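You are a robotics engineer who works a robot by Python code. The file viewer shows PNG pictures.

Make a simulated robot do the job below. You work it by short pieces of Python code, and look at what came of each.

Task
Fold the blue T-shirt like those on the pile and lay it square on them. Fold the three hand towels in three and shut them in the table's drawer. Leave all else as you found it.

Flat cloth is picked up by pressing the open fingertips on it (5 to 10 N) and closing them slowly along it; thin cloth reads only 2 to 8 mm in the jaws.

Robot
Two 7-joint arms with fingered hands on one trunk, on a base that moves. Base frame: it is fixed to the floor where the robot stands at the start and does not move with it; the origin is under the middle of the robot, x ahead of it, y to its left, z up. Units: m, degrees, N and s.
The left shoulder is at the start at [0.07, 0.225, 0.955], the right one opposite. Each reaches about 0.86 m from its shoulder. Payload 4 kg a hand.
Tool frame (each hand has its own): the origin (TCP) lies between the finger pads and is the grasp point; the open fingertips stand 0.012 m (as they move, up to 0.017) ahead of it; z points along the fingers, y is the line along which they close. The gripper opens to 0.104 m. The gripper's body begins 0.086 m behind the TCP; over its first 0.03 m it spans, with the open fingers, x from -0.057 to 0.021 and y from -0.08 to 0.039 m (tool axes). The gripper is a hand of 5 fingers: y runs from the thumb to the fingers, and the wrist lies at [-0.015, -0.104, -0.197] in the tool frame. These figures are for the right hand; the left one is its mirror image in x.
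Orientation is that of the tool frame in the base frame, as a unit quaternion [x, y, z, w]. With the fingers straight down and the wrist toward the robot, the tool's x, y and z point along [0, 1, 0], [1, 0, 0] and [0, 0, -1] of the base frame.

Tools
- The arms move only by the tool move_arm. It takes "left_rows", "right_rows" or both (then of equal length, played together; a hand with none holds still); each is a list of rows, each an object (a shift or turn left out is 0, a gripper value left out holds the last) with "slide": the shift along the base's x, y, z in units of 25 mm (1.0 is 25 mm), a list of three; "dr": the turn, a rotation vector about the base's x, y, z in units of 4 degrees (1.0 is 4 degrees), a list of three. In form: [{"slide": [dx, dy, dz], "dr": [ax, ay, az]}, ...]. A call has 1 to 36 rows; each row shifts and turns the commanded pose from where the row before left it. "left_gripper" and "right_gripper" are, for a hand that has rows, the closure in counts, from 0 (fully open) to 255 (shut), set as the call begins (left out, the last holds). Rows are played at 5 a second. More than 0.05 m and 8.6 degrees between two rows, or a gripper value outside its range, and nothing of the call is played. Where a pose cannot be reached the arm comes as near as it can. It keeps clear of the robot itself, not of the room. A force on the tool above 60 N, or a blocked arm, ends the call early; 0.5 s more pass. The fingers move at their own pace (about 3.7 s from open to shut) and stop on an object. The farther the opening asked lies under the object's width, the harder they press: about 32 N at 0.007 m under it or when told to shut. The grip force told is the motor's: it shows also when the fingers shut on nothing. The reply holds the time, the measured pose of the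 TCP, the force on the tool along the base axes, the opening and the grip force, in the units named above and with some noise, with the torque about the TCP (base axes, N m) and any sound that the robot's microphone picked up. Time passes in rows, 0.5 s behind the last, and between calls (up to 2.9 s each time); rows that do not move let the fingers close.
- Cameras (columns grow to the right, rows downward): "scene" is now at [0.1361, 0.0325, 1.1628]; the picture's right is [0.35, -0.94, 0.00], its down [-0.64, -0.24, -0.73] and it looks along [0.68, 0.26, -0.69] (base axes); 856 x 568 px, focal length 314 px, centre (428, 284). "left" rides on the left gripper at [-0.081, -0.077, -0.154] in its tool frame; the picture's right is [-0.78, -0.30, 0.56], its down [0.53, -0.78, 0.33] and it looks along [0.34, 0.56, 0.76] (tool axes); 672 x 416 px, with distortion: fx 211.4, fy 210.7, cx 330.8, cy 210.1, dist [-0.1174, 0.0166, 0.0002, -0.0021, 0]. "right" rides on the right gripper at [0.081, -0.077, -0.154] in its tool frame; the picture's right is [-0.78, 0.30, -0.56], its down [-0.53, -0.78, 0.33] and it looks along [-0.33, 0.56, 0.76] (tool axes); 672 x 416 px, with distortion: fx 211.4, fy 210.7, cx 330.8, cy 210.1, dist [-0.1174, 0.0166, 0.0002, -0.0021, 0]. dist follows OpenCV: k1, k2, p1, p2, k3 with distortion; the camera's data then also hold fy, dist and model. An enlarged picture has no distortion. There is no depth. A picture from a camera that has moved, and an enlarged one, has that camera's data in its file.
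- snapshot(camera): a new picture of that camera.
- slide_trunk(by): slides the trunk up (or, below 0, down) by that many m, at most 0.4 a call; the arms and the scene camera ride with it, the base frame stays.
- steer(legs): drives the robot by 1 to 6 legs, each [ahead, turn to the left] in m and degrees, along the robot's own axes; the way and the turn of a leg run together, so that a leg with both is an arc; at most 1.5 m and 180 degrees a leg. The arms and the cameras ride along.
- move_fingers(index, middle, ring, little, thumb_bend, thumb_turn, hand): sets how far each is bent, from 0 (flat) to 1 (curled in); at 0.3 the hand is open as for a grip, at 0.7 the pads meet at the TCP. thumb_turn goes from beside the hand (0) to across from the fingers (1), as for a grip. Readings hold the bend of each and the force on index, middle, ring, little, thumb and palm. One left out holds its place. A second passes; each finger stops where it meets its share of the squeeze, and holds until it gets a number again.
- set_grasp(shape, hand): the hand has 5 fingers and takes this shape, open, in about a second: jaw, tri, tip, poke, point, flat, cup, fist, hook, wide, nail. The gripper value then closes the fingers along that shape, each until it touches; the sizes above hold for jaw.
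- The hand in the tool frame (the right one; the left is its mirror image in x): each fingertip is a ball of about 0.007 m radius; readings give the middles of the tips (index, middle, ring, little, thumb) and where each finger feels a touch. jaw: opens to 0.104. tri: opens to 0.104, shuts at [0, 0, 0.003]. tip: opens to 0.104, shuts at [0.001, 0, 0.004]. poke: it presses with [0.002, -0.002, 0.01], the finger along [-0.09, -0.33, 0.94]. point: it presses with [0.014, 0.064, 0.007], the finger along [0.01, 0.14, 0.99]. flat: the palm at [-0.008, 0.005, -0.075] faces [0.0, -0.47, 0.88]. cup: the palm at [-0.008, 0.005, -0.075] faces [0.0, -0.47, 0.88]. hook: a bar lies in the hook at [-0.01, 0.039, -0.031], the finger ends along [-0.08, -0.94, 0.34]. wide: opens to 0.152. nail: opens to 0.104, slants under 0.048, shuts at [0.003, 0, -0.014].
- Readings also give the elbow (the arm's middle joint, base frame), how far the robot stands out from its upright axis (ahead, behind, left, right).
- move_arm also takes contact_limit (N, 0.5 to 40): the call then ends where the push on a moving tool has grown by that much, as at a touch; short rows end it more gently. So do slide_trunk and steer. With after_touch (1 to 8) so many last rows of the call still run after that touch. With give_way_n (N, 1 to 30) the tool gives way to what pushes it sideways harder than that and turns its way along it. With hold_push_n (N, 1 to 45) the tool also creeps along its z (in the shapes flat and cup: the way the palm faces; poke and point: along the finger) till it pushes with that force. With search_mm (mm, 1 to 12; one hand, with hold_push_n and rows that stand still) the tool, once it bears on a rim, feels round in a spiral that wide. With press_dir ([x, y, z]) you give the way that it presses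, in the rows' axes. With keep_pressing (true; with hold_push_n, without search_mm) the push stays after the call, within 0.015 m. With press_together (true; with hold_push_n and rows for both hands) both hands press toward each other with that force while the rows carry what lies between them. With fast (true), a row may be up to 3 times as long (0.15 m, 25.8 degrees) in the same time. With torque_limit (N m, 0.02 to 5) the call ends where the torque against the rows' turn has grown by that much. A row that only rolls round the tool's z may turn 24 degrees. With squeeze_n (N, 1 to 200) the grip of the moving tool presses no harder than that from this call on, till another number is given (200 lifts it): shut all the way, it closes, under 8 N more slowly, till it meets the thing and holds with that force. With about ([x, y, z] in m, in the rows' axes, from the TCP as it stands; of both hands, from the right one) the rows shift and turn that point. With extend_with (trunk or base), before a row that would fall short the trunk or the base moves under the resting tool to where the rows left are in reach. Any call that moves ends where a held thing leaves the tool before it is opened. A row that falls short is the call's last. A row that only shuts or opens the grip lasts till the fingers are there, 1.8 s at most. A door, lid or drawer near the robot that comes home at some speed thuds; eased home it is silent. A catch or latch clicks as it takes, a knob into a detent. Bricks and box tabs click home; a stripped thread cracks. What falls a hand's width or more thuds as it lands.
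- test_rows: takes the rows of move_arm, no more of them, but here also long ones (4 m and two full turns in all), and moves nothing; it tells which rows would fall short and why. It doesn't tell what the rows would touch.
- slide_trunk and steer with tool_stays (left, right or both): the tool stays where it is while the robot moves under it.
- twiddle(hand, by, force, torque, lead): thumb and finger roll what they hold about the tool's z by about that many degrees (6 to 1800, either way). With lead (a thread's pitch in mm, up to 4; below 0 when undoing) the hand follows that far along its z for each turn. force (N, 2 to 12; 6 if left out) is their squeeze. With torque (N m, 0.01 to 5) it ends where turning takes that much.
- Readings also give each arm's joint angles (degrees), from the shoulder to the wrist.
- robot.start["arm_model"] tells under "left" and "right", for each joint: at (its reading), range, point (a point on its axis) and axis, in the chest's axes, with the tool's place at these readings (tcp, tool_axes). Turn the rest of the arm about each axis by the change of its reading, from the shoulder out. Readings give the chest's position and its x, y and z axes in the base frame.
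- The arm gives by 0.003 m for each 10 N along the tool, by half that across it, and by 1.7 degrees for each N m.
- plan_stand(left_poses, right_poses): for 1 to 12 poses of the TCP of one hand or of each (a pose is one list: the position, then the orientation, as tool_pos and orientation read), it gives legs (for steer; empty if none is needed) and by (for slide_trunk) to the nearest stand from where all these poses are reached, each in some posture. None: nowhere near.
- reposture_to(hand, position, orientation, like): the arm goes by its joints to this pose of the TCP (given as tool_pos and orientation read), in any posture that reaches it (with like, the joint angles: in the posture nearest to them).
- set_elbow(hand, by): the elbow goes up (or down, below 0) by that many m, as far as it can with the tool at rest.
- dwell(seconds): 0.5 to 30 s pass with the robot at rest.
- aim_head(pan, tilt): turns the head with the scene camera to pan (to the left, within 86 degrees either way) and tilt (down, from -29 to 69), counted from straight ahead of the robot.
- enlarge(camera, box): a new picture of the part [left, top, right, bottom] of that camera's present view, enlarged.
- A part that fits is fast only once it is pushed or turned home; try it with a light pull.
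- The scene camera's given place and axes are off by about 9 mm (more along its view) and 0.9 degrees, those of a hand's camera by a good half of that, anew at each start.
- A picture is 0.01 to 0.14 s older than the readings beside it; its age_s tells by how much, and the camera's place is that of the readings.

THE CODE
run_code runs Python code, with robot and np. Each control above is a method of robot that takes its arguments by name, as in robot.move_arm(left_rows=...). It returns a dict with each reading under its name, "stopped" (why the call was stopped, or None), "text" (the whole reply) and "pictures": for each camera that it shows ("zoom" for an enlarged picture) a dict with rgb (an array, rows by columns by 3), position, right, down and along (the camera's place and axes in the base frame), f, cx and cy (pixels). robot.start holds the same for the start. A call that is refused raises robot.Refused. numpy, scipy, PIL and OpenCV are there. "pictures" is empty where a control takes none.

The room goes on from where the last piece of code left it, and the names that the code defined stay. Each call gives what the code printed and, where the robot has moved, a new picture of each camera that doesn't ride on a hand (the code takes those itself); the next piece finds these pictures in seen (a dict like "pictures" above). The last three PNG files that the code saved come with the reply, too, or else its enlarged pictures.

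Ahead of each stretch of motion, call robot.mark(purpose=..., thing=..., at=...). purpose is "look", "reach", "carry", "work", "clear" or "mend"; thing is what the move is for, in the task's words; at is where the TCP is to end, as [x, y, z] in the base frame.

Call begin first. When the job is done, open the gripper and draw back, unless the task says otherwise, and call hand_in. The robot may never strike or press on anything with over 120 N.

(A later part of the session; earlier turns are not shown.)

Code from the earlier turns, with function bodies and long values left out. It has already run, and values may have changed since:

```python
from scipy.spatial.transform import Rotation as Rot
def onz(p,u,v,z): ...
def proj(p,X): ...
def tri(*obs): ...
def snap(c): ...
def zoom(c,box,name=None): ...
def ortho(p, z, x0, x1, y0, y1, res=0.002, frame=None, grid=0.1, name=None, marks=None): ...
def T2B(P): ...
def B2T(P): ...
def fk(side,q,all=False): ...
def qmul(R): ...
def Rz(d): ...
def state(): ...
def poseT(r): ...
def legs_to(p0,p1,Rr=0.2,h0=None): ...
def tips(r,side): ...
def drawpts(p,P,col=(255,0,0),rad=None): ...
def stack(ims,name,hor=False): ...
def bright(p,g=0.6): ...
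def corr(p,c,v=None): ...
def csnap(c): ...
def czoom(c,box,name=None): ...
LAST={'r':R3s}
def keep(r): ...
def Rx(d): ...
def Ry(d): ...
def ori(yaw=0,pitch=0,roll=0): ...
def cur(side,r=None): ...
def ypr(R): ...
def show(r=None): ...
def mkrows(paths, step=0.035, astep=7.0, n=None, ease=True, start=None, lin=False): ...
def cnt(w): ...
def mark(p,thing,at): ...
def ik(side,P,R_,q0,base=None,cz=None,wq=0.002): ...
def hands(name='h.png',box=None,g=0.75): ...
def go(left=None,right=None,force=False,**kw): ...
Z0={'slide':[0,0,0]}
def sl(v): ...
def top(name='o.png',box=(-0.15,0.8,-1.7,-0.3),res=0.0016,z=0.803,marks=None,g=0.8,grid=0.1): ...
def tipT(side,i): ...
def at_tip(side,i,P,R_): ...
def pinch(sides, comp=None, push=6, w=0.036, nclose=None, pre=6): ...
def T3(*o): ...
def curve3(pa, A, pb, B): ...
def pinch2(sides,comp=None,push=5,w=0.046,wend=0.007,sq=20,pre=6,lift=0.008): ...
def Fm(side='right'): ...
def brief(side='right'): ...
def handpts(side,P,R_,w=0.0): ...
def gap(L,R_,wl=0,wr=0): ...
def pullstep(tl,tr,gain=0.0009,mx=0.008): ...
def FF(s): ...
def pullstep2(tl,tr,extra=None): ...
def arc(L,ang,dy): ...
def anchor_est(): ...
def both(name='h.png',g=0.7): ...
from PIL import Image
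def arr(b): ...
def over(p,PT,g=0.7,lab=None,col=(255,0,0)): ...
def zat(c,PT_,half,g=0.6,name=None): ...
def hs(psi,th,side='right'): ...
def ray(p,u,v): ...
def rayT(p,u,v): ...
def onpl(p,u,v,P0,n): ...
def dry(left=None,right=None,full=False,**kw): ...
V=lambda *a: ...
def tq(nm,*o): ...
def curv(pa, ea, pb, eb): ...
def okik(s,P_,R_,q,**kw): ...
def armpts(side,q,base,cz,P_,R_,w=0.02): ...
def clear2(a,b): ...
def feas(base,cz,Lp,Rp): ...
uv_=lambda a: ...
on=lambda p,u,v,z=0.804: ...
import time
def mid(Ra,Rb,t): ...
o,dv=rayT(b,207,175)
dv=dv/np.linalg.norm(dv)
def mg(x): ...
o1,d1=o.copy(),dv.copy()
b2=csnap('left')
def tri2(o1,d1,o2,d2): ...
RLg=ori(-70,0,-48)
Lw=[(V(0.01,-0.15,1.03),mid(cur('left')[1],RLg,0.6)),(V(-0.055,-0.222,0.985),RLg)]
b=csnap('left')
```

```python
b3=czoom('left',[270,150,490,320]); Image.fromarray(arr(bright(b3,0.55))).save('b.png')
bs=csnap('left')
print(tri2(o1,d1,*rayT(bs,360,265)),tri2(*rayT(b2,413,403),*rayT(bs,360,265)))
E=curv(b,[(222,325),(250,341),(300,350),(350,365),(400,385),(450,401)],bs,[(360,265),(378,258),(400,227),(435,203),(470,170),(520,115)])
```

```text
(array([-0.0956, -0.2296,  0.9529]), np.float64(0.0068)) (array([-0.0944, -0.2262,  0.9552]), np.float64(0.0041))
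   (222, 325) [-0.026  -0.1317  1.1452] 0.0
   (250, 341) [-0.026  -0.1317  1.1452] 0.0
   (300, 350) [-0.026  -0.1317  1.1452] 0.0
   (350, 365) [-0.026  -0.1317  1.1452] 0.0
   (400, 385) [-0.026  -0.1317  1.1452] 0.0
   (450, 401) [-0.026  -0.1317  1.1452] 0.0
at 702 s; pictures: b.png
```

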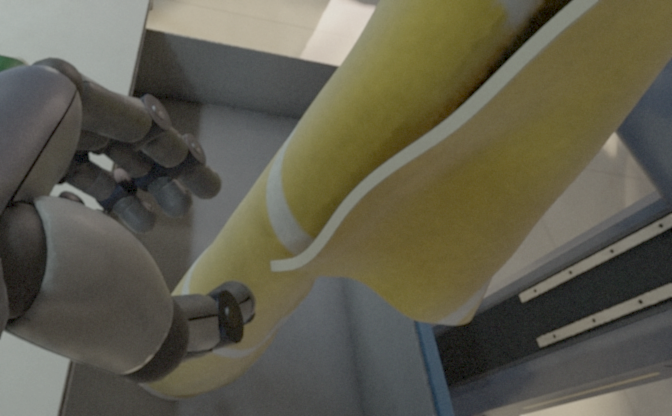

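```python
n_=V(1,0,0.1)
for q in [(274,265),(310,255),(335,220),(375,178),(440,130),(520,65)]: print(q,onpl(b3,*q,(-0.095,-0.228,0.954),n_/np.linalg.norm(n_)).round(4))
for q in [(274,265),(310,274),(345,277),(385,297),(425,320),(465,323)]: print('bottom',q,onpl(b3,*q,(-0.095,-0.228,0.954),V(-0.15,0,1)/1.011).round(4))
for X in (-0.07,-0.09,-0.11): print('far fold silhouette',onpl(b3,282,150,(X,0,0),(1,0,0)).round(3))
print(B2T(tips(LAST['r'],'left')).round(4))
```

```text
(274, 265) [-0.0945 -0.2291  0.9494]
(310, 255) [-0.098  -0.2184  0.9839]
(335, 220) [-0.1001 -0.2229  1.0051]
(375, 178) [-0.1028 -0.2241  1.0319]
(440, 130) [-0.1059 -0.22    1.0625]
(520, 65) [-0.1085 -0.2178  1.0893]
bottom (274, 265) [-0.0928 -0.2267  0.9543]
bottom (310, 274) [-0.1114 -0.2259  0.9515]
bottom (345, 277) [-0.1305 -0.2281  0.9487]
bottom (385, 297) [-0.1517 -0.2219  0.9455]
bottom (425, 320) [-0.1727 -0.2141  0.9423]
bottom (465, 323) [-0.1976 -0.2165  0.9386]
far fold silhouette [-0.07  -0.228  1.034]
far fold silhouette [-0.09  -0.272  0.983]
far fold silhouette [-0.11  -0.316  0.932]
[[-0.0544 -0.247   0.9868]
 [-0.0429 -0.2447  0.9742]
 [-0.0291 -0.2386  0.9639]
 [-0.0107 -0.2349  0.9615]
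 [-0.0665 -0.1979  0.9832]]
at 702 s; pictures: none, as the robot has not moved
```

```python
mark('reach','yellow hand towel',V(-0.118,-0.228,0.973))
r=go(left=[(V(-0.118,-0.228,0.973),ori(-75,0,-48))],step=0.014,quiet=True)
b4=czoom('left',[240,150,460,320]); Image.fromarray(arr(bright(b4,0.55))).save('a.png')
r=keep(robot.move_arm(left_rows=[Z0]*7,left_gripper=255,squeeze_n=20)); show(); brief('left')
b3=czoom('left',[240,150,460,320]); Image.fromarray(arr(bright(b3,0.55))).save('b.png')
```

```text
t 707.0 stopped: None | base [-0.516 -0.368 -0.2  ] chest z 1.1167
  left [-0.1177 -0.2285  0.9728] ypr [-74.9   0.  -48. ] F [ 1.2 -2.2 -0.5] w 0.0 g 19.9 ff [0.0, 0.0, 0.1, 0.1, 0.0, 0.1] q [82.6, 53.7, -83.8, 96.8, 142.5, -79.1, -20.5] elb [-0.24  0.11  1.09]
  right [-0.1291 -0.27    1.1796] ypr [104.7 -27.7 -20. ] F [ 2.3 -1.5 -3.2] w 0.0 g 20.2 ff [0.0, 0.0, 0.0, 0.0, 0.0, 0.0] q [74.5, 9.1, -33.9, 113.3, 85.3, -78.1, -12.2] elb [-0.13 -0.64  1.04]
   ["left joints allow a turn about the tool's z of: [70.0, -190.0]"]
left [-0.1177 -0.2285  0.9728] F [ 1.2 -2.2 -0.5] g 19.9 tips y [ 0.0043  0.0018 -0.01  ]
at 707 s; pictures: scene, a.png, b.png
```

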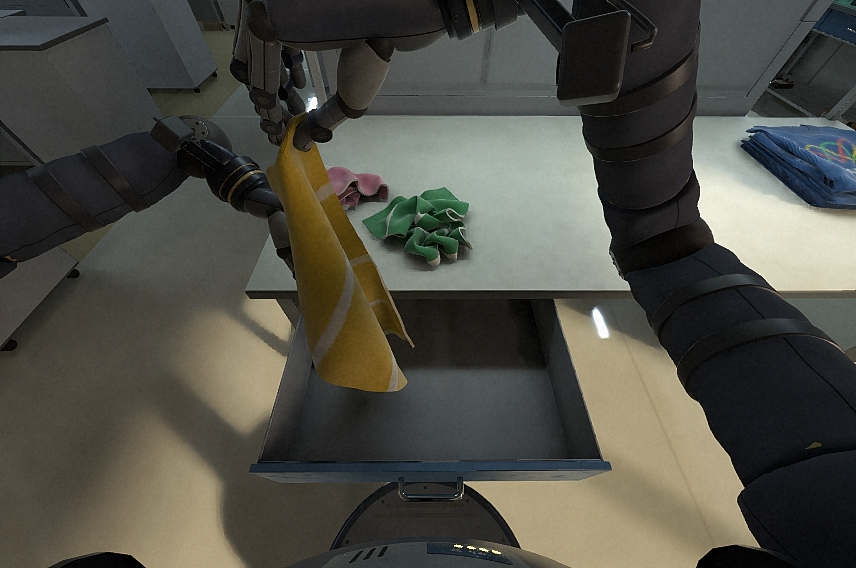

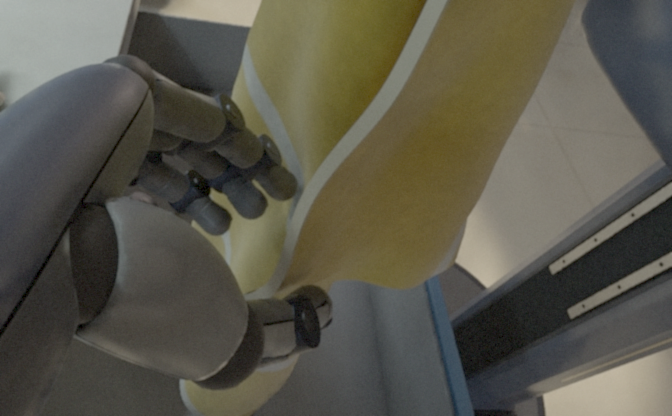

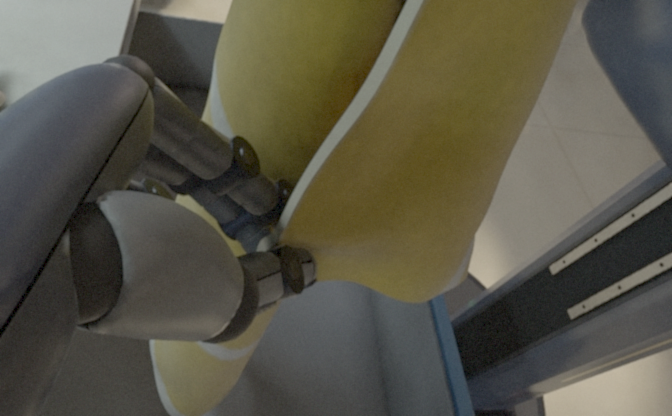

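```python
b3=czoom('left',[295,200,385,270]); Image.fromarray(arr(bright(b3,0.5))).save('b.png')
print(np.array(LAST['r']['left_fingertips']))
print([np.ravel(proj(b3,t)).round() for t in tips(LAST['r'],'left')])
a=czoom('right',[40,150,400,400]); Image.fromarray(arr(bright(a,0.6))).save('a.png')
```

```text
[[-0.006   0.0043  0.004 ]
 [ 0.0112  0.0018  0.0041]
 [ 0.0273  0.0008  0.0014]
 [ 0.0434  0.002  -0.0117]
 [ 0.0003 -0.01    0.0039]]
[array([313., 254.]), array([232., 322.]), array([146., 372.]), array([ 12., 401.]), array([310., 359.])]
at 710 s; pictures: b.png, a.png
```

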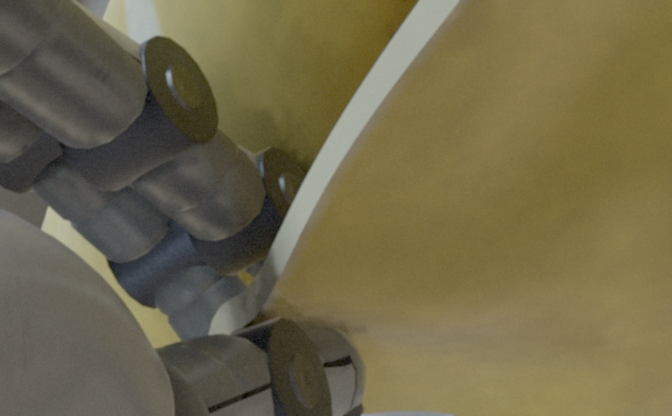

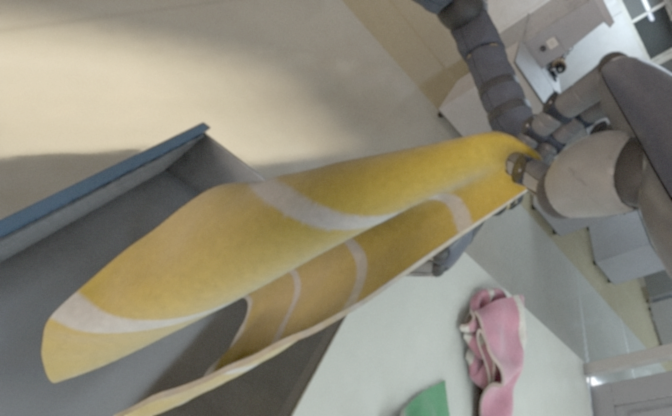

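```python
def spread_path(PLe,PRe,RLe,RRe,n=5,d=None):
    pL,RL=cur('left'); pR,RR=cur('right')
    m0=(pL+pR)/2; m1=(PLe+PRe)/2; v0=pR-pL; v1=PRe-PLe
    l0,l1=np.linalg.norm(v0),np.linalg.norm(v1)
    ax=np.cross(v0,v1); an=np.arctan2(np.linalg.norm(ax),v0@v1); ax=ax/max(1e-9,np.linalg.norm(ax))
    Lw=[];Rw=[]
    for t in np.linspace(0,1,n+1)[1:]:
        l=l0+(l1-l0)*t-(0.012*np.sin(np.pi*t) if d is None else d*np.sin(np.pi*t))
        v=Rot.from_rotvec(ax*an*t).apply(v0/l0)*l; m=m0+(m1-m0)*t
        Lw.append((m-v/2,mid(RL,RLe,t))); Rw.append((m+v/2,mid(RR,RRe,t)))
    return Lw,Rw
def hclear(Lp,Rp,w=0.005): return round(float(clear2(handpts('left',*Lp,w),handpts('right',*Rp,w))),3)
Lw,Rw=spread_path(V(-0.10,-0.271,1.11),V(-0.10,-0.491,1.11),ori(-15,-30),ori(15,-30))
print([hclear(l,r_) for l,r_ in zip(Lw,Rw)])
print(dry(left=Lw,right=Rw,step=0.025,astep=5))
b_=poseT(LAST['r'])
for X,z,pt in ((-0.10,1.11,-30),(-0.04,1.08,-25),(-0.18,0.93,-15),(-0.05,0.80,-5),(-0.18,0.67,-5)):
    print(X,z,np.round(feas(b_,1.117,(V(X,-0.271,z),ori(-15,pt)),(V(X,-0.491,z),ori(15,pt))),3))
```

```text
[0.134, 0.138, 0.151, 0.156, 0.078]
(20, 'left hand would fall short: row 16, 17, 18, 19 (row 16: joint 4 at its end (1 is at the shoulder); short by 0.004 m and 3.0 degrees; the last pose is in reach with the trunk moved by -0.05 m; with extend_with the robot looks for a | right hand would fall short: row 14, 15, 16, 17, 18, 19 (row 14: joint 4 at its end (1 is at the shoulder); short by 0.006 m and 2.0 degrees; the last pose is in reach with the trunk moved by -0.05 m; with extend_with the robot lo')
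-0.1 1.11 [-12.566 -14.337   0.078]
-0.04 1.08 [5.594 3.352 0.073]
-0.18 0.93 [-42.46  -46.229   0.062]
-0.05 0.8 [16.871 16.029  0.048]
-0.18 0.67 [14.962 13.971  0.048]
at 710 s; pictures: scene
```

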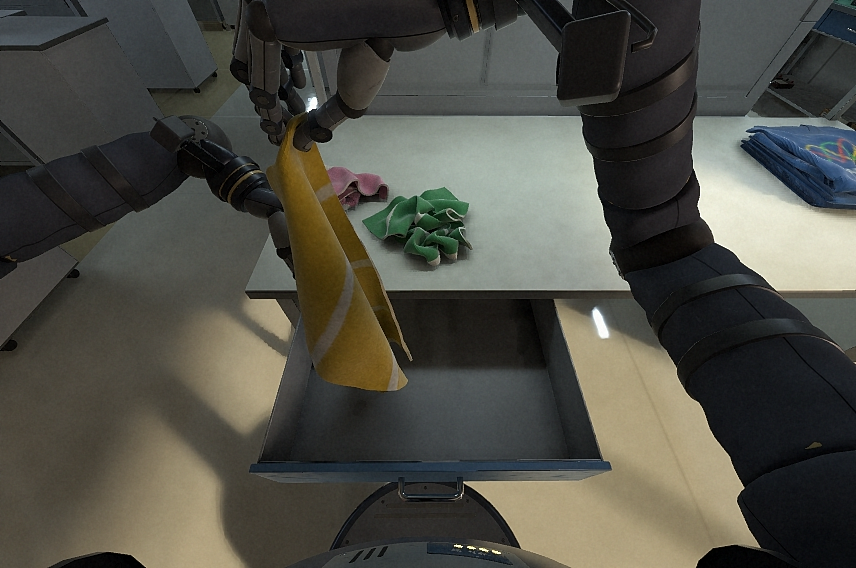

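```python
print([l for l in LAST['r']['text'].split('\n') if 'trunk' in l or 'stands out' in l])
for bx,cz in ((-0.516,1.25),(-0.516,1.32),(-0.516,1.38),(-0.62,1.117),(-0.66,1.117)):
    bb=np.array([bx,-0.368,0])
    for yw in (10,25):
        print(bx,cz,yw,[tuple(np.round(feas(bb,cz,(V(X,-0.271,z),ori(-yw,pt)),(V(X,-0.491,z),ori(yw,pt)))[:2]).astype(int).tolist()) for X,z,pt in ((-0.07,1.11,-10),(-0.04,1.06,-10),(-0.19,0.93,0),(-0.05,0.80,-5),(-0.18,0.67,-5))])
```

```text
['trunk travel left (down, up): [-0.612, 0.328]', 'stands out: [0.58, 0.27, 0.55, 0.33]']
-0.516 1.25 10 [(1, 1), (10, 9), (-14, -21), (33, 32), (41, 28)]
-0.516 1.25 25 [(6, 5), (11, 11), (-15, -18), (34, 33), (41, 40)]
-0.516 1.32 10 [(5, 3), (13, 11), (6, 4), (44, 39), (29, 21)]
-0.516 1.32 25 [(6, 5), (14, 13), (6, 4), (45, 45), (40, 37)]
-0.516 1.38 10 [(8, 6), (17, 16), (15, 14), (41, 34), (16, 17)]
-0.516 1.38 25 [(9, 8), (18, 17), (15, 14), (47, 43), (32, 33)]
-0.62 1.117 10 [(4, 1), (11, 7), (1, 1), (35, 33), (28, 27)]
-0.62 1.117 25 [(14, 8), (21, 15), (9, 7), (39, 38), (29, 28)]
-0.66 1.117 10 [(9, 4), (16, 12), (5, 1), (39, 37), (35, 33)]
-0.66 1.117 25 [(18, 12), (24, 19), (16, 11), (47, 43), (36, 35)]
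at 710 s; pictures: none, as the robot has not moved
```

```python
mark('work','yellow hand towel',V(-0.075,-0.381,1.10))
r=keep(robot.slide_trunk(by=0.26,tool_stays='both')); show()
Lw,Rw=spread_path(V(-0.075,-0.271,1.10),V(-0.075,-0.491,1.10),ori(-15,-12),ori(15,-12))
print([hclear(l,r_) for l,r_ in zip(Lw,Rw)])
r=go(left=Lw,right=Rw,step=0.025,astep=5,still=3)
brief('left');brief('right')
both('h.png')
```

```text
t 714.8 stopped: None | base [-0.516 -0.368 -0.2  ] chest z 1.3767
  left [-0.1181 -0.2282  0.9718] ypr [-74.9   0.  -48. ] F [ 0.2 -1.9  0.1] w 0.0 g 19.6 ff [0.0, 0.0, 0.0, 0.1, 0.0, 0.1] q [58.3, 41.9, -90.9, 73.8, 135.0, -70.3, -48.8] elb [-0.22  0.06  1.24]
  right [-0.1288 -0.2699  1.1789] ypr [104.6 -27.6 -20. ] F [ 1.7 -2.2 -3.8] w 0.0 g 20.1 ff [0.0, 0.1, 0.0, 0.1, 0.0, 0.1] q [37.4, 20.7, -47.3, 121.4, 70.4, -59.7, -37.1] elb [-0.24 -0.7   1.14]
[0.132, 0.136, 0.148, 0.135, 0.058]
t 719.5 stopped: None | base [-0.516 -0.368 -0.2  ] chest z 1.377
  left [-0.0746 -0.2713  1.1013] ypr [-15.3 -12.    0.1] F [ 2.1 -0.2 -1. ] w 0.0 g 20.3 ff [0.1, 0.0, 0.0, 0.0, 0.1, 0.0] q [67.9, 48.8, -91.9, 137.8, 18.2, -77.4, 80.7] elb [-0.23  0.09  1.29]
  right [-0.0754 -0.491   1.101 ] ypr [ 14.9 -12.4   0.1] F [ 1.4  0.9 -0.3] w 0.0 g 20.0 ff [0.0, 0.0, 0.0, 0.1, 0.1, 0.0] q [11.0, 26.5, -28.3, 138.9, 10.4, -87.2, 28.3] elb [-0.37 -0.73  1.09]
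   ["left joints allow a turn about the tool's z of: [60.0, -40.0]", "right joints allow a turn about the tool's z of: [60.0, -250.0]"]
left [-0.0746 -0.2713  1.1013] F [ 2.1 -0.2 -1. ] g 20.3 tips y [ 0.0043  0.0028 -0.0086] 
right [-0.0754 -0.491   1.101 ] F [ 1.4  0.9 -0.3] g 20.0 tips y [ 0.0104  0.0068 -0.0064]
at 720 s; pictures: scene, h.png
```

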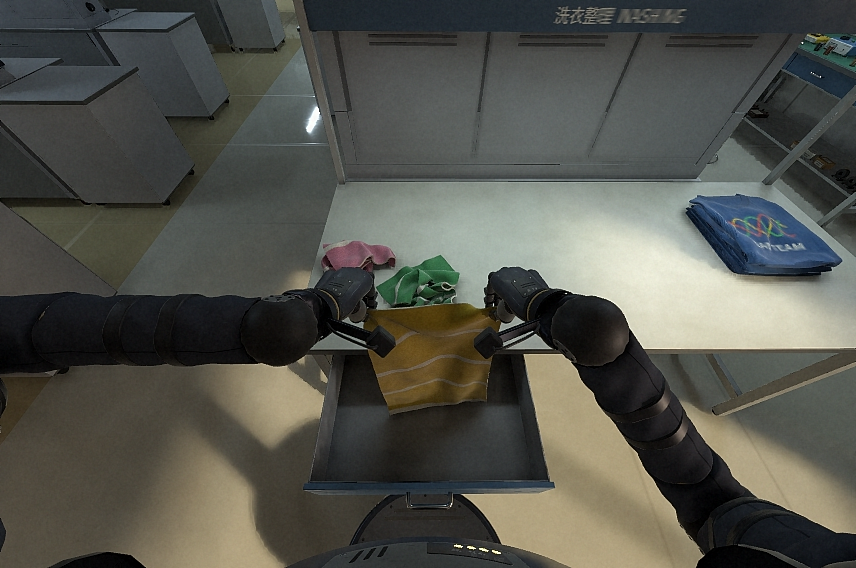

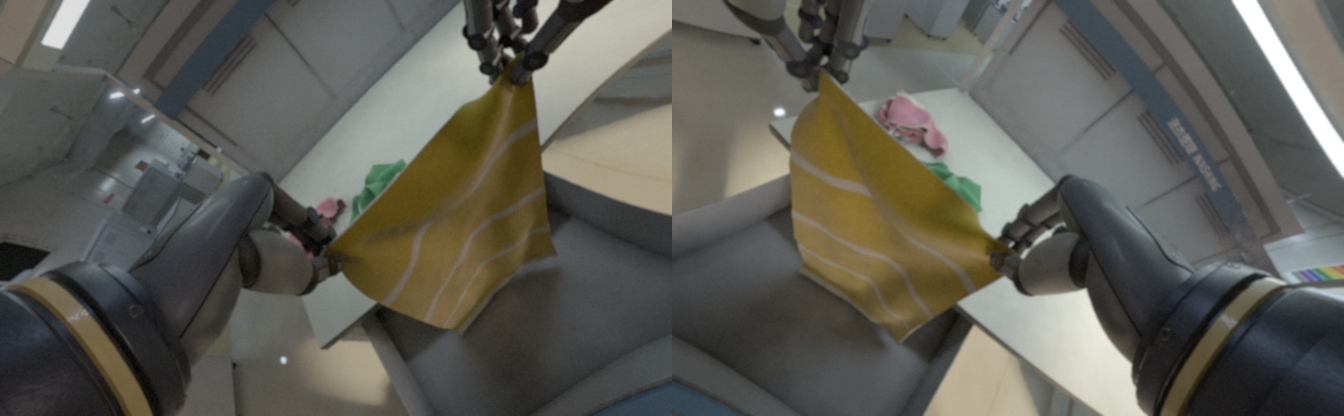

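```python
c=czoom('scene',[330,280,540,430]); Image.fromarray(arr(bright(c,0.5))).save('c.png')
a=czoom('left',[290,30,640,350]); Image.fromarray(arr(bright(a,0.6))).save('a.png')
b=czoom('right',[40,50,400,360]); Image.fromarray(arr(bright(b,0.6))).save('b.png')
```

```text
at 721 s; pictures: c.png, a.png, b.png
```

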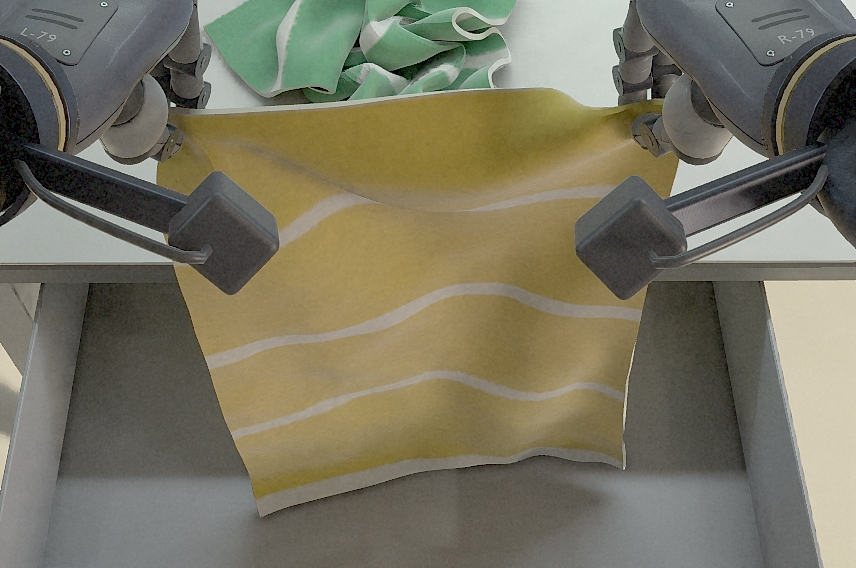

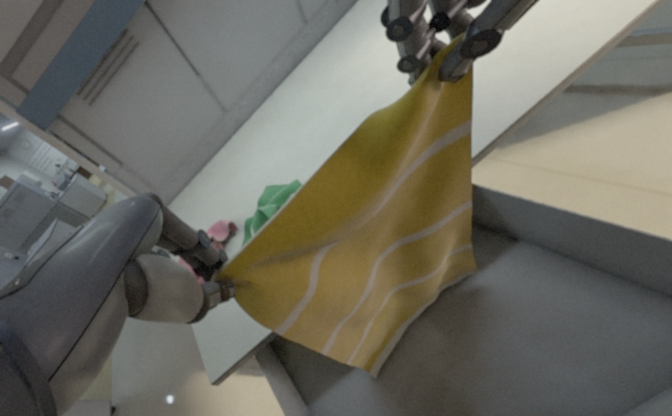

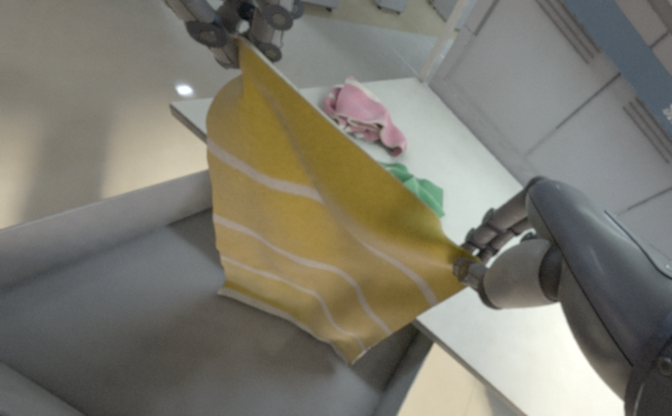

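```python
G=cur('left')[0]
BL=tq('BL',(c,261,517),(a,376,377),(b,218,293))
tq('s3L',(c,232,436),(a,348,363),(b,223,258))
tq('s2L',(c,207,362),(a,325,353),(b,213,217))
tq('s1L',(a,278,333),(b,208,146))
G=cur('right')[0]
BR=tq('BR',(c,625,470),(a,476,271),(b,350,365))
tq('s3R',(c,624,395),(a,471,246),(b,366,347))
tq('s2R',(c,640,316),(a,471,205),(b,388,333))
tq('s1R',(a,471,125),(b,434,302))
tq('TR',(a,462,33),(c,668,99))
tq('TL',(b,240,36),(c,170,107))
print(np.linalg.norm(BL-BR))
```

```text
BL [-0.131 -0.276  0.649] [0.0006 0.0008 0.0007] d=0.456
s3L [-0.108 -0.265  0.757] [0.0011 0.0005 0.0006] d=0.346
s2L [-0.11  -0.265  0.89 ] [0.0021 0.0012 0.001 ] d=0.214
s1L [-0.099 -0.257  0.998] [0.0012 0.0012] d=0.107
BR [-0.099 -0.545  0.656] [0.002  0.0013 0.0031] d=0.449
s3R [-0.094 -0.524  0.792] [0.0013 0.0031 0.0034] d=0.311
s2R [-0.092 -0.515  0.909] [0.0027 0.0012 0.0016] d=0.194
s1R [-0.088 -0.505  1.035] [0.0001 0.0001] d=0.069
TR [-0.079 -0.498  1.115] [0.0032 0.0032] d=0.016
TL [-0.079 -0.27   1.112] [0.0027 0.0027] d=0.221
0.27130160338634196
at 721 s; pictures: none, as the robot has not moved
```

```python
def strip_sim(path,lb=0.022,mu=0.3,muc=0.8,Lf=0.45,speed=0.10,th=0.005,release=True,N=46,rec=None):
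    # path: list of (x,z) of the pinch, floor at z=0; node 0 is the free end
    h=Lf/(N-1); g=9.81; dt=4e-4
    P=np.array(path,float); s=np.r_[0,np.cumsum(np.linalg.norm(np.diff(P,axis=0),axis=1))]
    x=np.c_[np.full(N,P[0,0]),P[0,1]-h*np.arange(N)[::-1]]; x[:,0]-=0.002*np.linspace(1,0,N)*0; v=np.zeros((N,2))
    k=200/h**2; kb=g*lb**3/h**4; kc=4e5
    T=s[-1]/speed; steps=int((T+(1.2 if release else 0.4))/dt); out=[]; marks=list(s[1:]/speed)
    I,J=np.meshgrid(np.arange(N),np.arange(N-1),indexing='ij'); far=np.abs(I-J-0.5)>3; ci=cj=np.array([],int)
    for it in range(steps):
        t=it*dt
        e=np.diff(x,axis=0); l=np.hypot(e[:,0],e[:,1]); u=e/l[:,None]
        f=(k*(l-h)+60*np.einsum('ij,ij->i',np.diff(v,axis=0),u))[:,None]*u
        a=np.zeros((N,2)); a[:-1]+=f; a[1:]-=f; a[:,1]-=g
        c=x[:-2]-2*x[1:-1]+x[2:]; cv=v[:-2]-2*v[1:-1]+v[2:]; c=kb*c+8*cv
        a[:-2]-=c; a[1:-1]+=2*c; a[2:]-=c; a-=4*v
        pen=np.maximum(0,th/2-x[:,1]); fn=np.maximum(0,kc*pen-300*v[:,1]*(pen>0)); a[:,1]+=fn
        if it%20==0:
            m=(x[:-1]+x[1:])/2; ci,cj=np.nonzero(far&(np.linalg.norm(x[:,None]-m[None],axis=2)<0.014))
        if len(ci):
            tt=np.clip(np.einsum('ij,ij->i',x[ci]-x[cj],u[cj])/l[cj],0,1); d=x[ci]-x[cj]-e[cj]*tt[:,None]; dn=np.hypot(d[:,0],d[:,1])+1e-9
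            n=d/dn[:,None]; vr=v[ci]-(v[cj]*(1-tt[:,None])+v[cj+1]*tt[:,None]); vn=np.einsum('ij,ij->i',vr,n)
            F=np.maximum(0,(1e5*(th-dn)-100*vn)*(dn<th)); vt=vr-vn[:,None]*n; sp=np.hypot(vt[:,0],vt[:,1])+1e-9
            FF=F[:,None]*n-vt/sp[:,None]*np.minimum(muc*F,sp/dt*0.15)[:,None]
            np.add.at(a,ci,FF); np.add.at(a,cj,-FF*(1-tt[:,None])); np.add.at(a,cj+1,-FF*tt[:,None])
        v+=a*dt
        v[:,0]-=np.sign(v[:,0])*np.minimum(np.abs(v[:,0]),mu*fn*dt)
        if t<T+0.3 or not release:
            ss=min(t*speed,s[-1]); p=np.array([np.interp(ss,s,P[:,0]),np.interp(ss,s,P[:,1])]); v[-1]=(p-x[-1])/dt
        x+=v*dt
        if marks and t>=marks[0]: out.append(x.copy()); marks.pop(0)
    out.append(x.copy()); return out
def zrep(x,Lf=0.45,Ltot=0.465):
    N=len(x); h=Lf/(N-1); i1=np.argmin(x[:N//2+3,0]); i2=i1+np.argmax(x[i1:,0])
    return dict(s1=round(i1*h,3),s2=round(i2*h,3),x_end0=round(x[0,0],3),x_f1=round(x[i1,0],3),x_f2=round(x[i2,0],3),x_top=round(x[-1,0]-(Ltot-Lf),3),hmax=round(x[:,1].max(),3))
def zdraw(sets,name='z.png'):
    from PIL import ImageDraw
    im=Image.new('RGB',(430*len(sets),680),'white'); d=ImageDraw.Draw(im); cols=['red','orange','green','blue','purple','brown','gray','cyan','magenta']
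    for k_,(path,outs) in enumerate(sets):
        f=lambda p:(430*k_+330+p[0]*1400,660-p[1]*1400)
        for gx in np.arange(-0.2,0.06,0.05): d.line([f((gx,0)),f((gx,0.46))],fill=(225,225,225))
        d.line([f(p) for p in path],fill=(170,170,170))
        for j,x in enumerate(outs): d.line([f(p) for p in x],fill='black' if j==len(outs)-1 else cols[j%9],width=3 if j==len(outs)-1 else 1)
    im.save(name)
t0=time.time(); sets=[]
path=[(0,0.456),(-0.03,0.445),(-0.17,0.31),(-0.10,0.24),(0.015,0.16),(-0.03,0.10),(-0.125,0.035)]
for lb in (0.015,0.022,0.03):
    o_=strip_sim(path,lb=lb,speed=0.15); sets.append((path,o_)); print(lb,zrep(o_[-1]),time.time()-t0)
zdraw(sets)
```

```text
0.015 {'s1': np.float64(0.19), 's2': np.float64(0.33), 'x_end0': np.float64(-0.01), 'x_f1': np.float64(-0.159), 'x_f2': np.float64(-0.02), 'x_top': np.float64(-0.155), 'hmax': np.float64(0.012)} 1.394500732421875
0.022 {'s1': np.float64(0.17), 's2': np.float64(0.33), 'x_end0': np.float64(-0.003), 'x_f1': np.float64(-0.165), 'x_f2': np.float64(-0.015), 'x_top': np.float64(-0.147), 'hmax': np.float64(0.024)} 2.494748830795288
0.03 {'s1': np.float64(0.16), 's2': np.float64(0.32), 'x_end0': np.float64(0.001), 'x_f1': np.float64(-0.156), 'x_f2': np.float64(-0.01), 'x_top': np.float64(-0.137), 'hmax': np.float64(0.032)} 3.5290637016296387
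at 721 s; pictures: z.png
```

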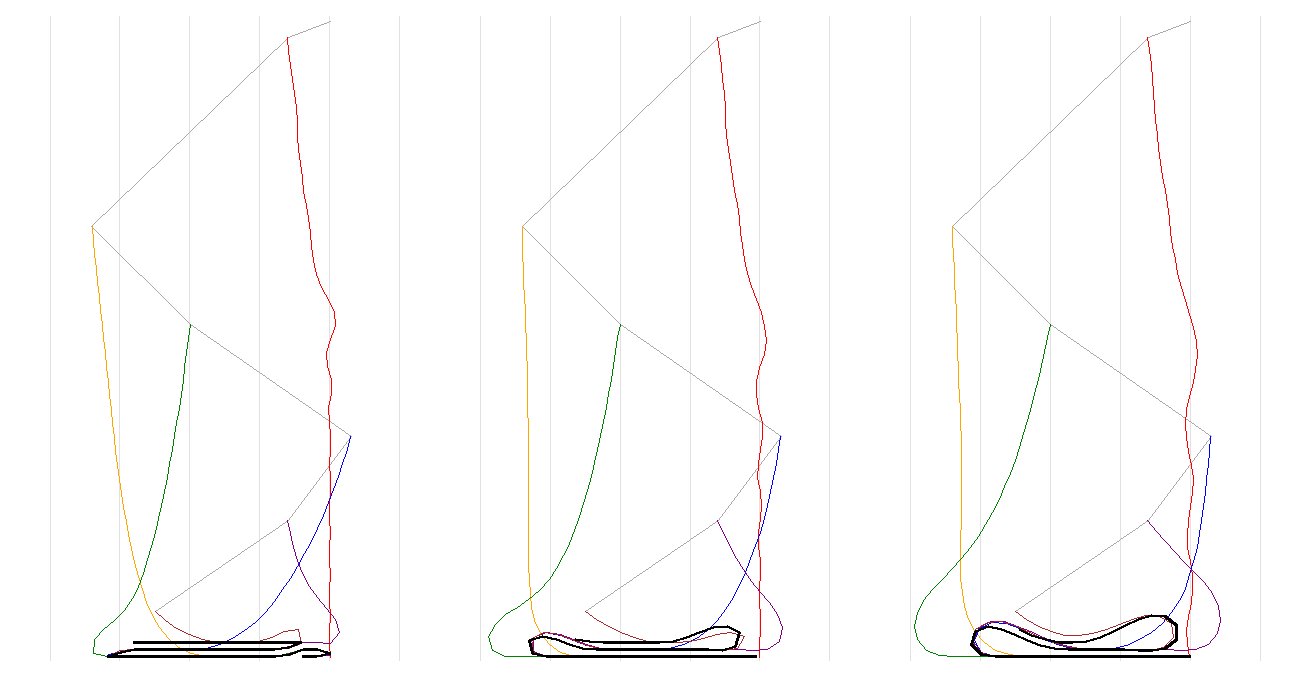

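```python
r=go(left=[(V(-0.035,-0.252,1.098),ori(-10,-10))],right=[(V(-0.035,-0.497,1.090),ori(10,-10))],step=0.012,still=4)
brief('left');brief('right')
def views(cb=[330,260,540,440],ab=[290,30,640,350],bb=[40,50,400,360]):
    c=czoom('scene',cb); Image.fromarray(arr(bright(c,0.5))).save('c.png')
    a=czoom('left',ab); Image.fromarray(arr(bright(a,0.6))).save('a.png')
    b=czoom('right',bb); Image.fromarray(arr(bright(b,0.6))).save('b.png'); return c,a,b
c,a,b=views()
```

```text
t 723.0 stopped: None | base [-0.516 -0.368 -0.2  ] chest z 1.377
  left [-0.0357 -0.2546  1.0983] ypr [-9.7 -9.9 -0.3] F [ 1.2 -7.4 -0.7] w 0.0 g 20.1 ff [0.1, 0.0, 0.0, 0.0, 0.0, 0.0] q [68.9, 48.5, -89.1, 130.7, 23.8, -75.8, 79.9] elb [-0.23  0.09  1.29]
  right [-0.0354 -0.4947  1.0903] ypr [10.1 -9.8  0.5] F [-1.3  6.   0.8] w 0.0 g 20.1 ff [0.0, 0.0, 0.0, 0.0, 0.0, 0.0] q [16.0, 23.1, -28.1, 130.3, 9.9, -88.5, 29.2] elb [-0.34 -0.72  1.09]
   ["left joints allow a turn about the tool's z of: [240.0, -90.0]", "right joints allow a turn about the tool's z of: [60.0, -240.0]"]
left [-0.0357 -0.2546  1.0983] F [ 1.2 -7.4 -0.7] g 20.1 tips y [ 0.0036  0.0028 -0.0089] 
right [-0.0354 -0.4947  1.0903] F [-1.3  6.   0.8] g 20.1 tips y [ 0.0104  0.0068 -0.0056]
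at 723 s; pictures: scene, c.png, a.png, b.png
```

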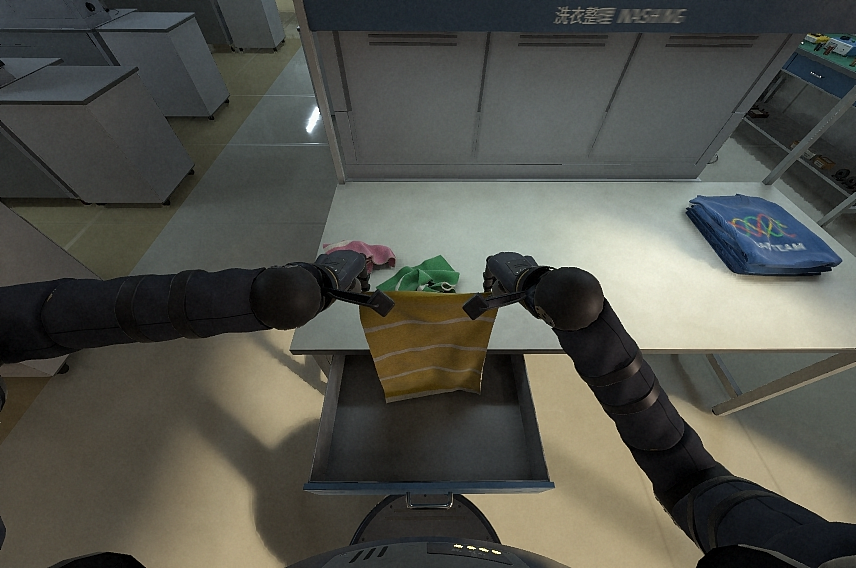

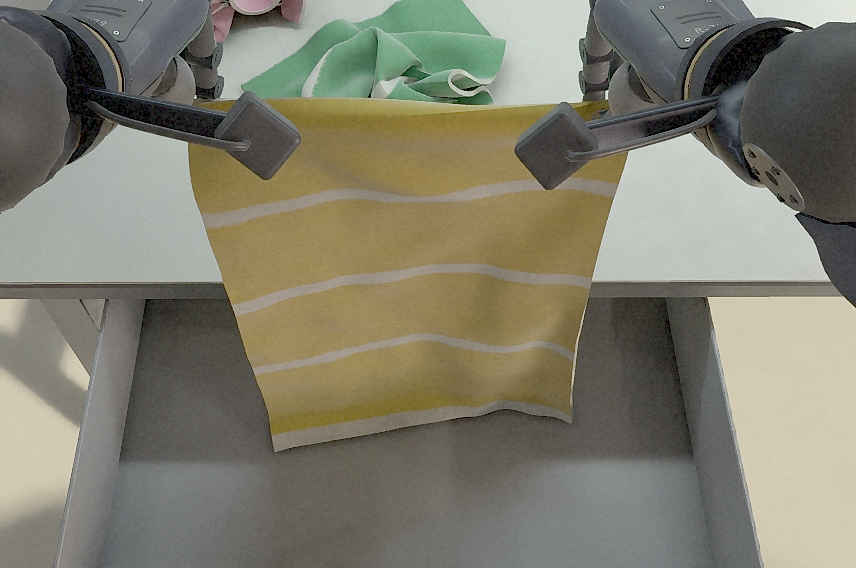

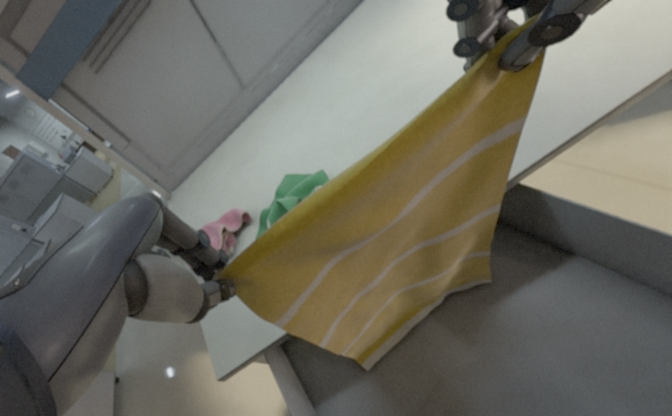

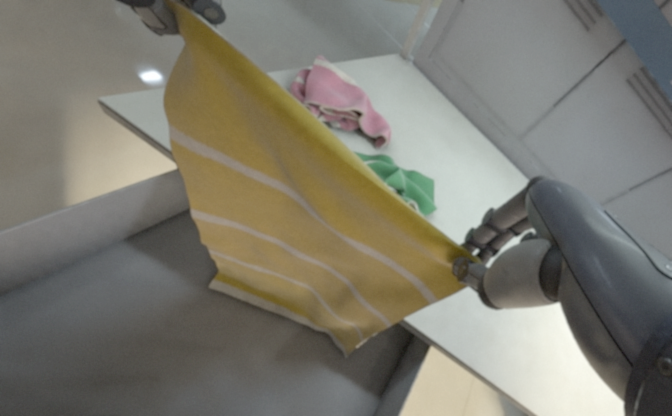

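```python
G=cur('left')[0]
BL=tq('BL',(c,275,451),(a,367,371),(b,208,289))
G=cur('right')[0]
BR=tq('BR',(c,572,423),(a,493,281),(b,347,355))
tq('Bm',(c,503,409),(a,445,293))
sets=[]
path=[(0,0.456),(-0.03,0.447),(-0.158,0.322),(-0.09,0.25),(0.022,0.168),(-0.03,0.10),(-0.13,0.04)]
for lb in (0.02,0.025,0.03):
    o_=strip_sim(path,lb=lb,speed=0.08); sets.append((path,o_)); print(lb,zrep(o_[-1]))
zdraw(sets)
```

```text
BL [-0.094 -0.26   0.645] [0.0018 0.0017 0.0028] d=0.457
BR [-0.076 -0.528  0.667] [0.0015 0.0022 0.003 ] d=0.427
Bm [-0.053 -0.471  0.637] [0.0003 0.0003] d=0.454
0.02 {'s1': np.float64(0.16), 's2': np.float64(0.31), 'x_end0': np.float64(-0.001), 'x_f1': np.float64(-0.161), 'x_f2': np.float64(-0.012), 'x_top': np.float64(-0.158), 'hmax': np.float64(0.022)}
0.025 {'s1': np.float64(0.16), 's2': np.float64(0.31), 'x_end0': np.float64(-0.004), 'x_f1': np.float64(-0.156), 'x_f2': np.float64(-0.01), 'x_top': np.float64(-0.152), 'hmax': np.float64(0.027)}
0.03 {'s1': np.float64(0.19), 's2': np.float64(0.33), 'x_end0': np.float64(-0.055), 'x_f1': np.float64(-0.163), 'x_f2': np.float64(-0.043), 'x_top': np.float64(-0.165), 'hmax': np.float64(0.04)}
at 723 s; pictures: z.png
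```

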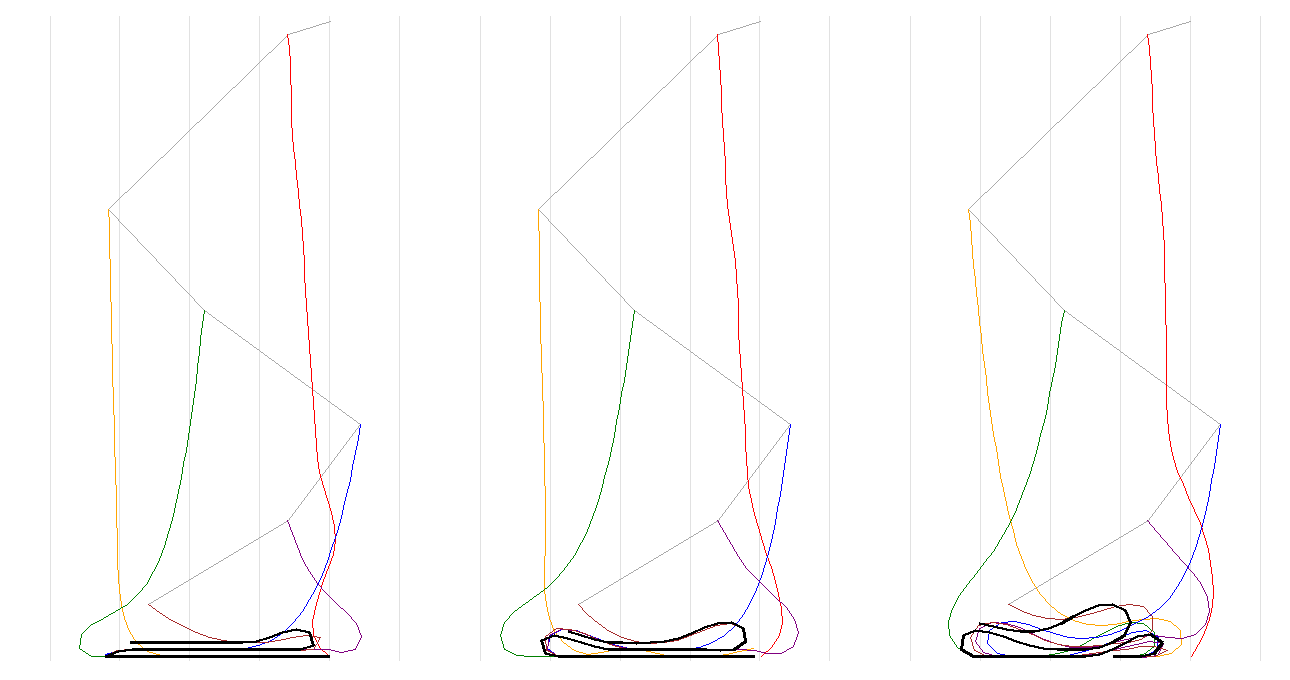

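```python
for nm,st in {'A':[(0,0.460),(-0.035,0.452),(-0.07,0.435),(-0.11,0.39)],'B':[(0,0.460),(-0.02,0.452),(-0.05,0.445),(-0.09,0.42),(-0.13,0.37)]}.items():
  for sp in (0.08,0.16):
    for mu in (0.2,0.6):
      print(nm,sp,mu,[ (lambda z:tuple(float(z[k]) for k in ('s1','s2','x_end0','x_f1','x_f2','x_top')))(zrep(strip_sim(st+[(-0.172,0.318),(-0.10,0.25),(0.008,0.168),(-0.045,0.10),(-0.143,0.04)],lb=lb,mu=mu,speed=sp)[-1])) for lb in (0.021,0.03)])
```

```text
A 0.08 0.2 [(0.16, 0.32, -0.015, -0.175, -0.026, -0.169), (0.16, 0.32, -0.008, -0.163, -0.02, -0.157)]
A 0.08 0.6 [(0.16, 0.31, -0.012, -0.172, -0.023, -0.171), (0.16, 0.32, -0.008, -0.163, -0.02, -0.157)]
A 0.16 0.2 [(0.16, 0.31, -0.011, -0.171, -0.023, -0.172), (0.22, 0.34, -0.105, -0.16, -0.055, -0.17)]
A 0.16 0.6 [(0.17, 0.31, -0.003, -0.164, -0.026, -0.17), (0.16, 0.32, 0.002, -0.156, -0.017, -0.154)]
B 0.08 0.2 [(0.16, 0.32, -0.021, -0.181, -0.022, -0.167), (0.15, 0.31, -0.021, -0.168, -0.021, -0.158)]
B 0.08 0.6 [(0.16, 0.32, -0.019, -0.179, -0.02, -0.164), (0.15, 0.32, -0.022, -0.169, -0.022, -0.158)]
B 0.16 0.2 [(0.16, 0.32, -0.016, -0.176, -0.026, -0.168), (0.16, 0.32, -0.014, -0.164, -0.02, -0.156)]
B 0.16 0.6 [(0.16, 0.31, -0.006, -0.166, -0.021, -0.167), (0.16, 0.31, -0.007, -0.161, -0.019, -0.157)]
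at 723 s; pictures: none, as the robot has not moved
```

```python
def two(pts,yc=-0.375,sep=0.231,dz=-0.006,yw=10):
    Lw=[(V(x,yc+sep/2,z),ori(-yw,pt)) for x,z,pt in pts]; Rw=[(V(x,yc-sep/2,z+dz),ori(yw,pt)) for x,z,pt in pts]
    return dict(left=Lw,right=Rw)
P1=[(-0.005,1.105,-8),(-0.025,1.091,-8),(-0.06,1.083,-6),(-0.10,1.058,-3),(-0.14,1.008,0),(-0.182,0.956,0)]
print(dry(**two(P1),step=0.018))
mark('work','yellow hand towel',V(-0.182,-0.375,0.956))
r=go(**two(P1[:1]),step=0.012,still=2,quiet=True)
r=go(**two(P1[1:5]),step=0.018)
c,a,b=views(cb=[320,290,550,470])
```

```text
(17, 'every row is in reach')
t 728.0 stopped: None | base [-0.516 -0.368 -0.2  ] chest z 1.3773
  left [-0.1395 -0.2588  1.0074] ypr [-9.9  0.2 -0.1] F [ 1.  -2.6  2.2] w 0.0 g 19.1 ff [0.0, 0.0, 0.0, 0.1, 0.1, 0.0] q [58.3, 46.7, -98.7, 135.4, 14.9, -81.0, 87.6] elb [-0.24  0.08  1.25]
  right [-0.1406 -0.4907  1.0019] ypr [ 9.9  0.4 -0.1] F [2.4 1.  0.9] w 0.0 g 19.9 ff [0.0, 0.0, 0.0, 0.0, 0.0, 0.0] q [-1.0, 26.3, -34.1, 135.3, 1.7, -86.9, 33.8] elb [-0.44 -0.73  1.08]
   ["left joints allow a turn about the tool's z of: [70.0, -40.0]", "right joints allow a turn about the tool's z of: [70.0, -260.0]"]
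at 729 s; pictures: scene, c.png, a.png, b.png
```

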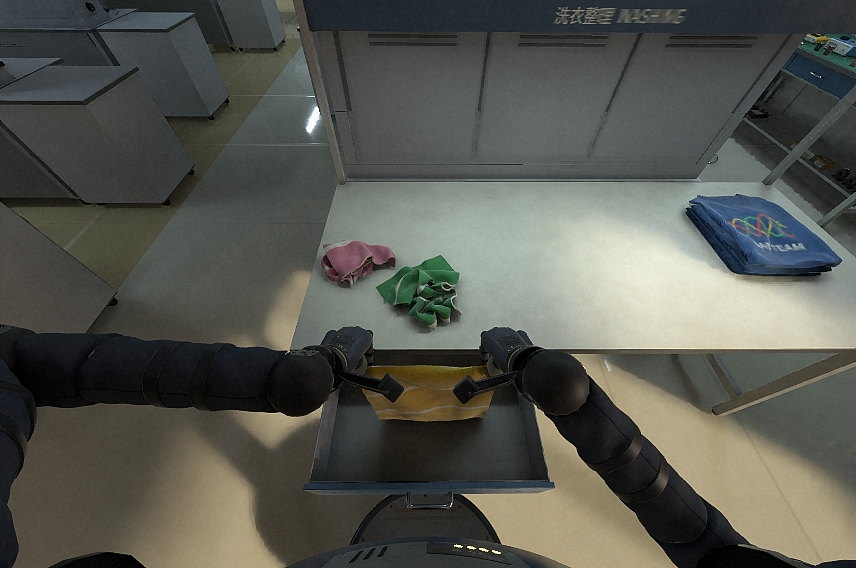

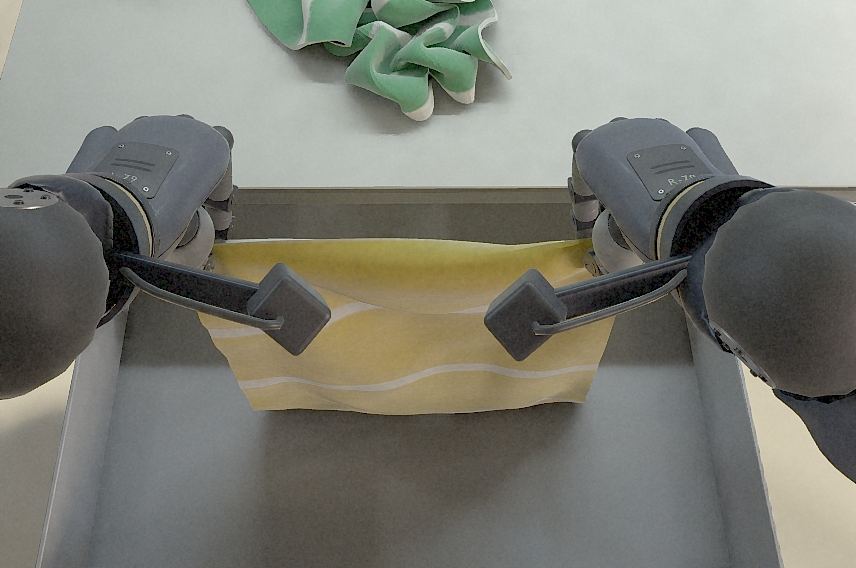

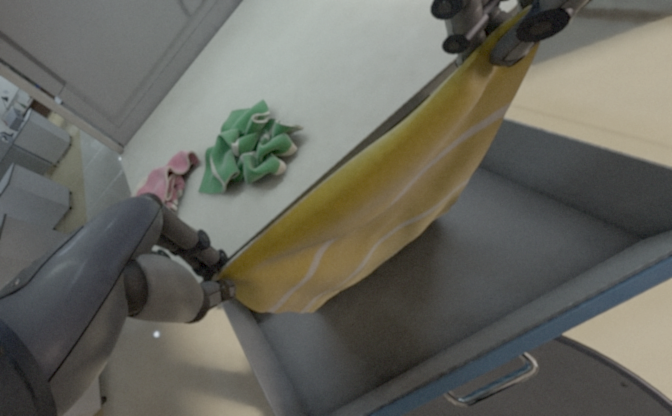

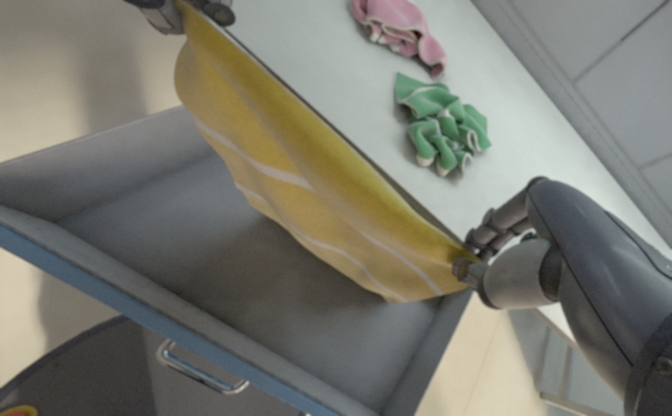

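```python
r=go(**two(P1[5:]),step=0.018)
c,a,b=views(cb=[320,330,550,490])
```

```text
t 730.4 stopped: None | base [-0.516 -0.368 -0.2  ] chest z 1.3773
  left [-0.1824 -0.2596  0.956 ] ypr [-9.8  0.2 -0.1] F [ 1.2 -2.1  1.9] w 0.0 g 19.8 ff [0.1, 0.0, 0.0, 0.0, 0.0, 0.1] q [48.9, 45.7, -103.7, 133.8, 1.6, -81.0, 91.8] elb [-0.26  0.08  1.21]
  right [-0.1814 -0.4908  0.9501] ypr [ 9.9 -0.1 -0.1] F [2.6 0.8 3. ] w 0.0 g 19.8 ff [0.0, 0.0, 0.0, 0.0, 0.1, 0.0] q [-11.9, 29.2, -36.9, 133.2, -7.1, -75.2, 37.7] elb [-0.49 -0.74  1.09]
   ["left joints allow a turn about the tool's z of: [80.0, -40.0]", "right joints allow a turn about the tool's z of: [70.0, -300.0]"]
at 731 s; pictures: scene, c.png, a.png, b.png
```

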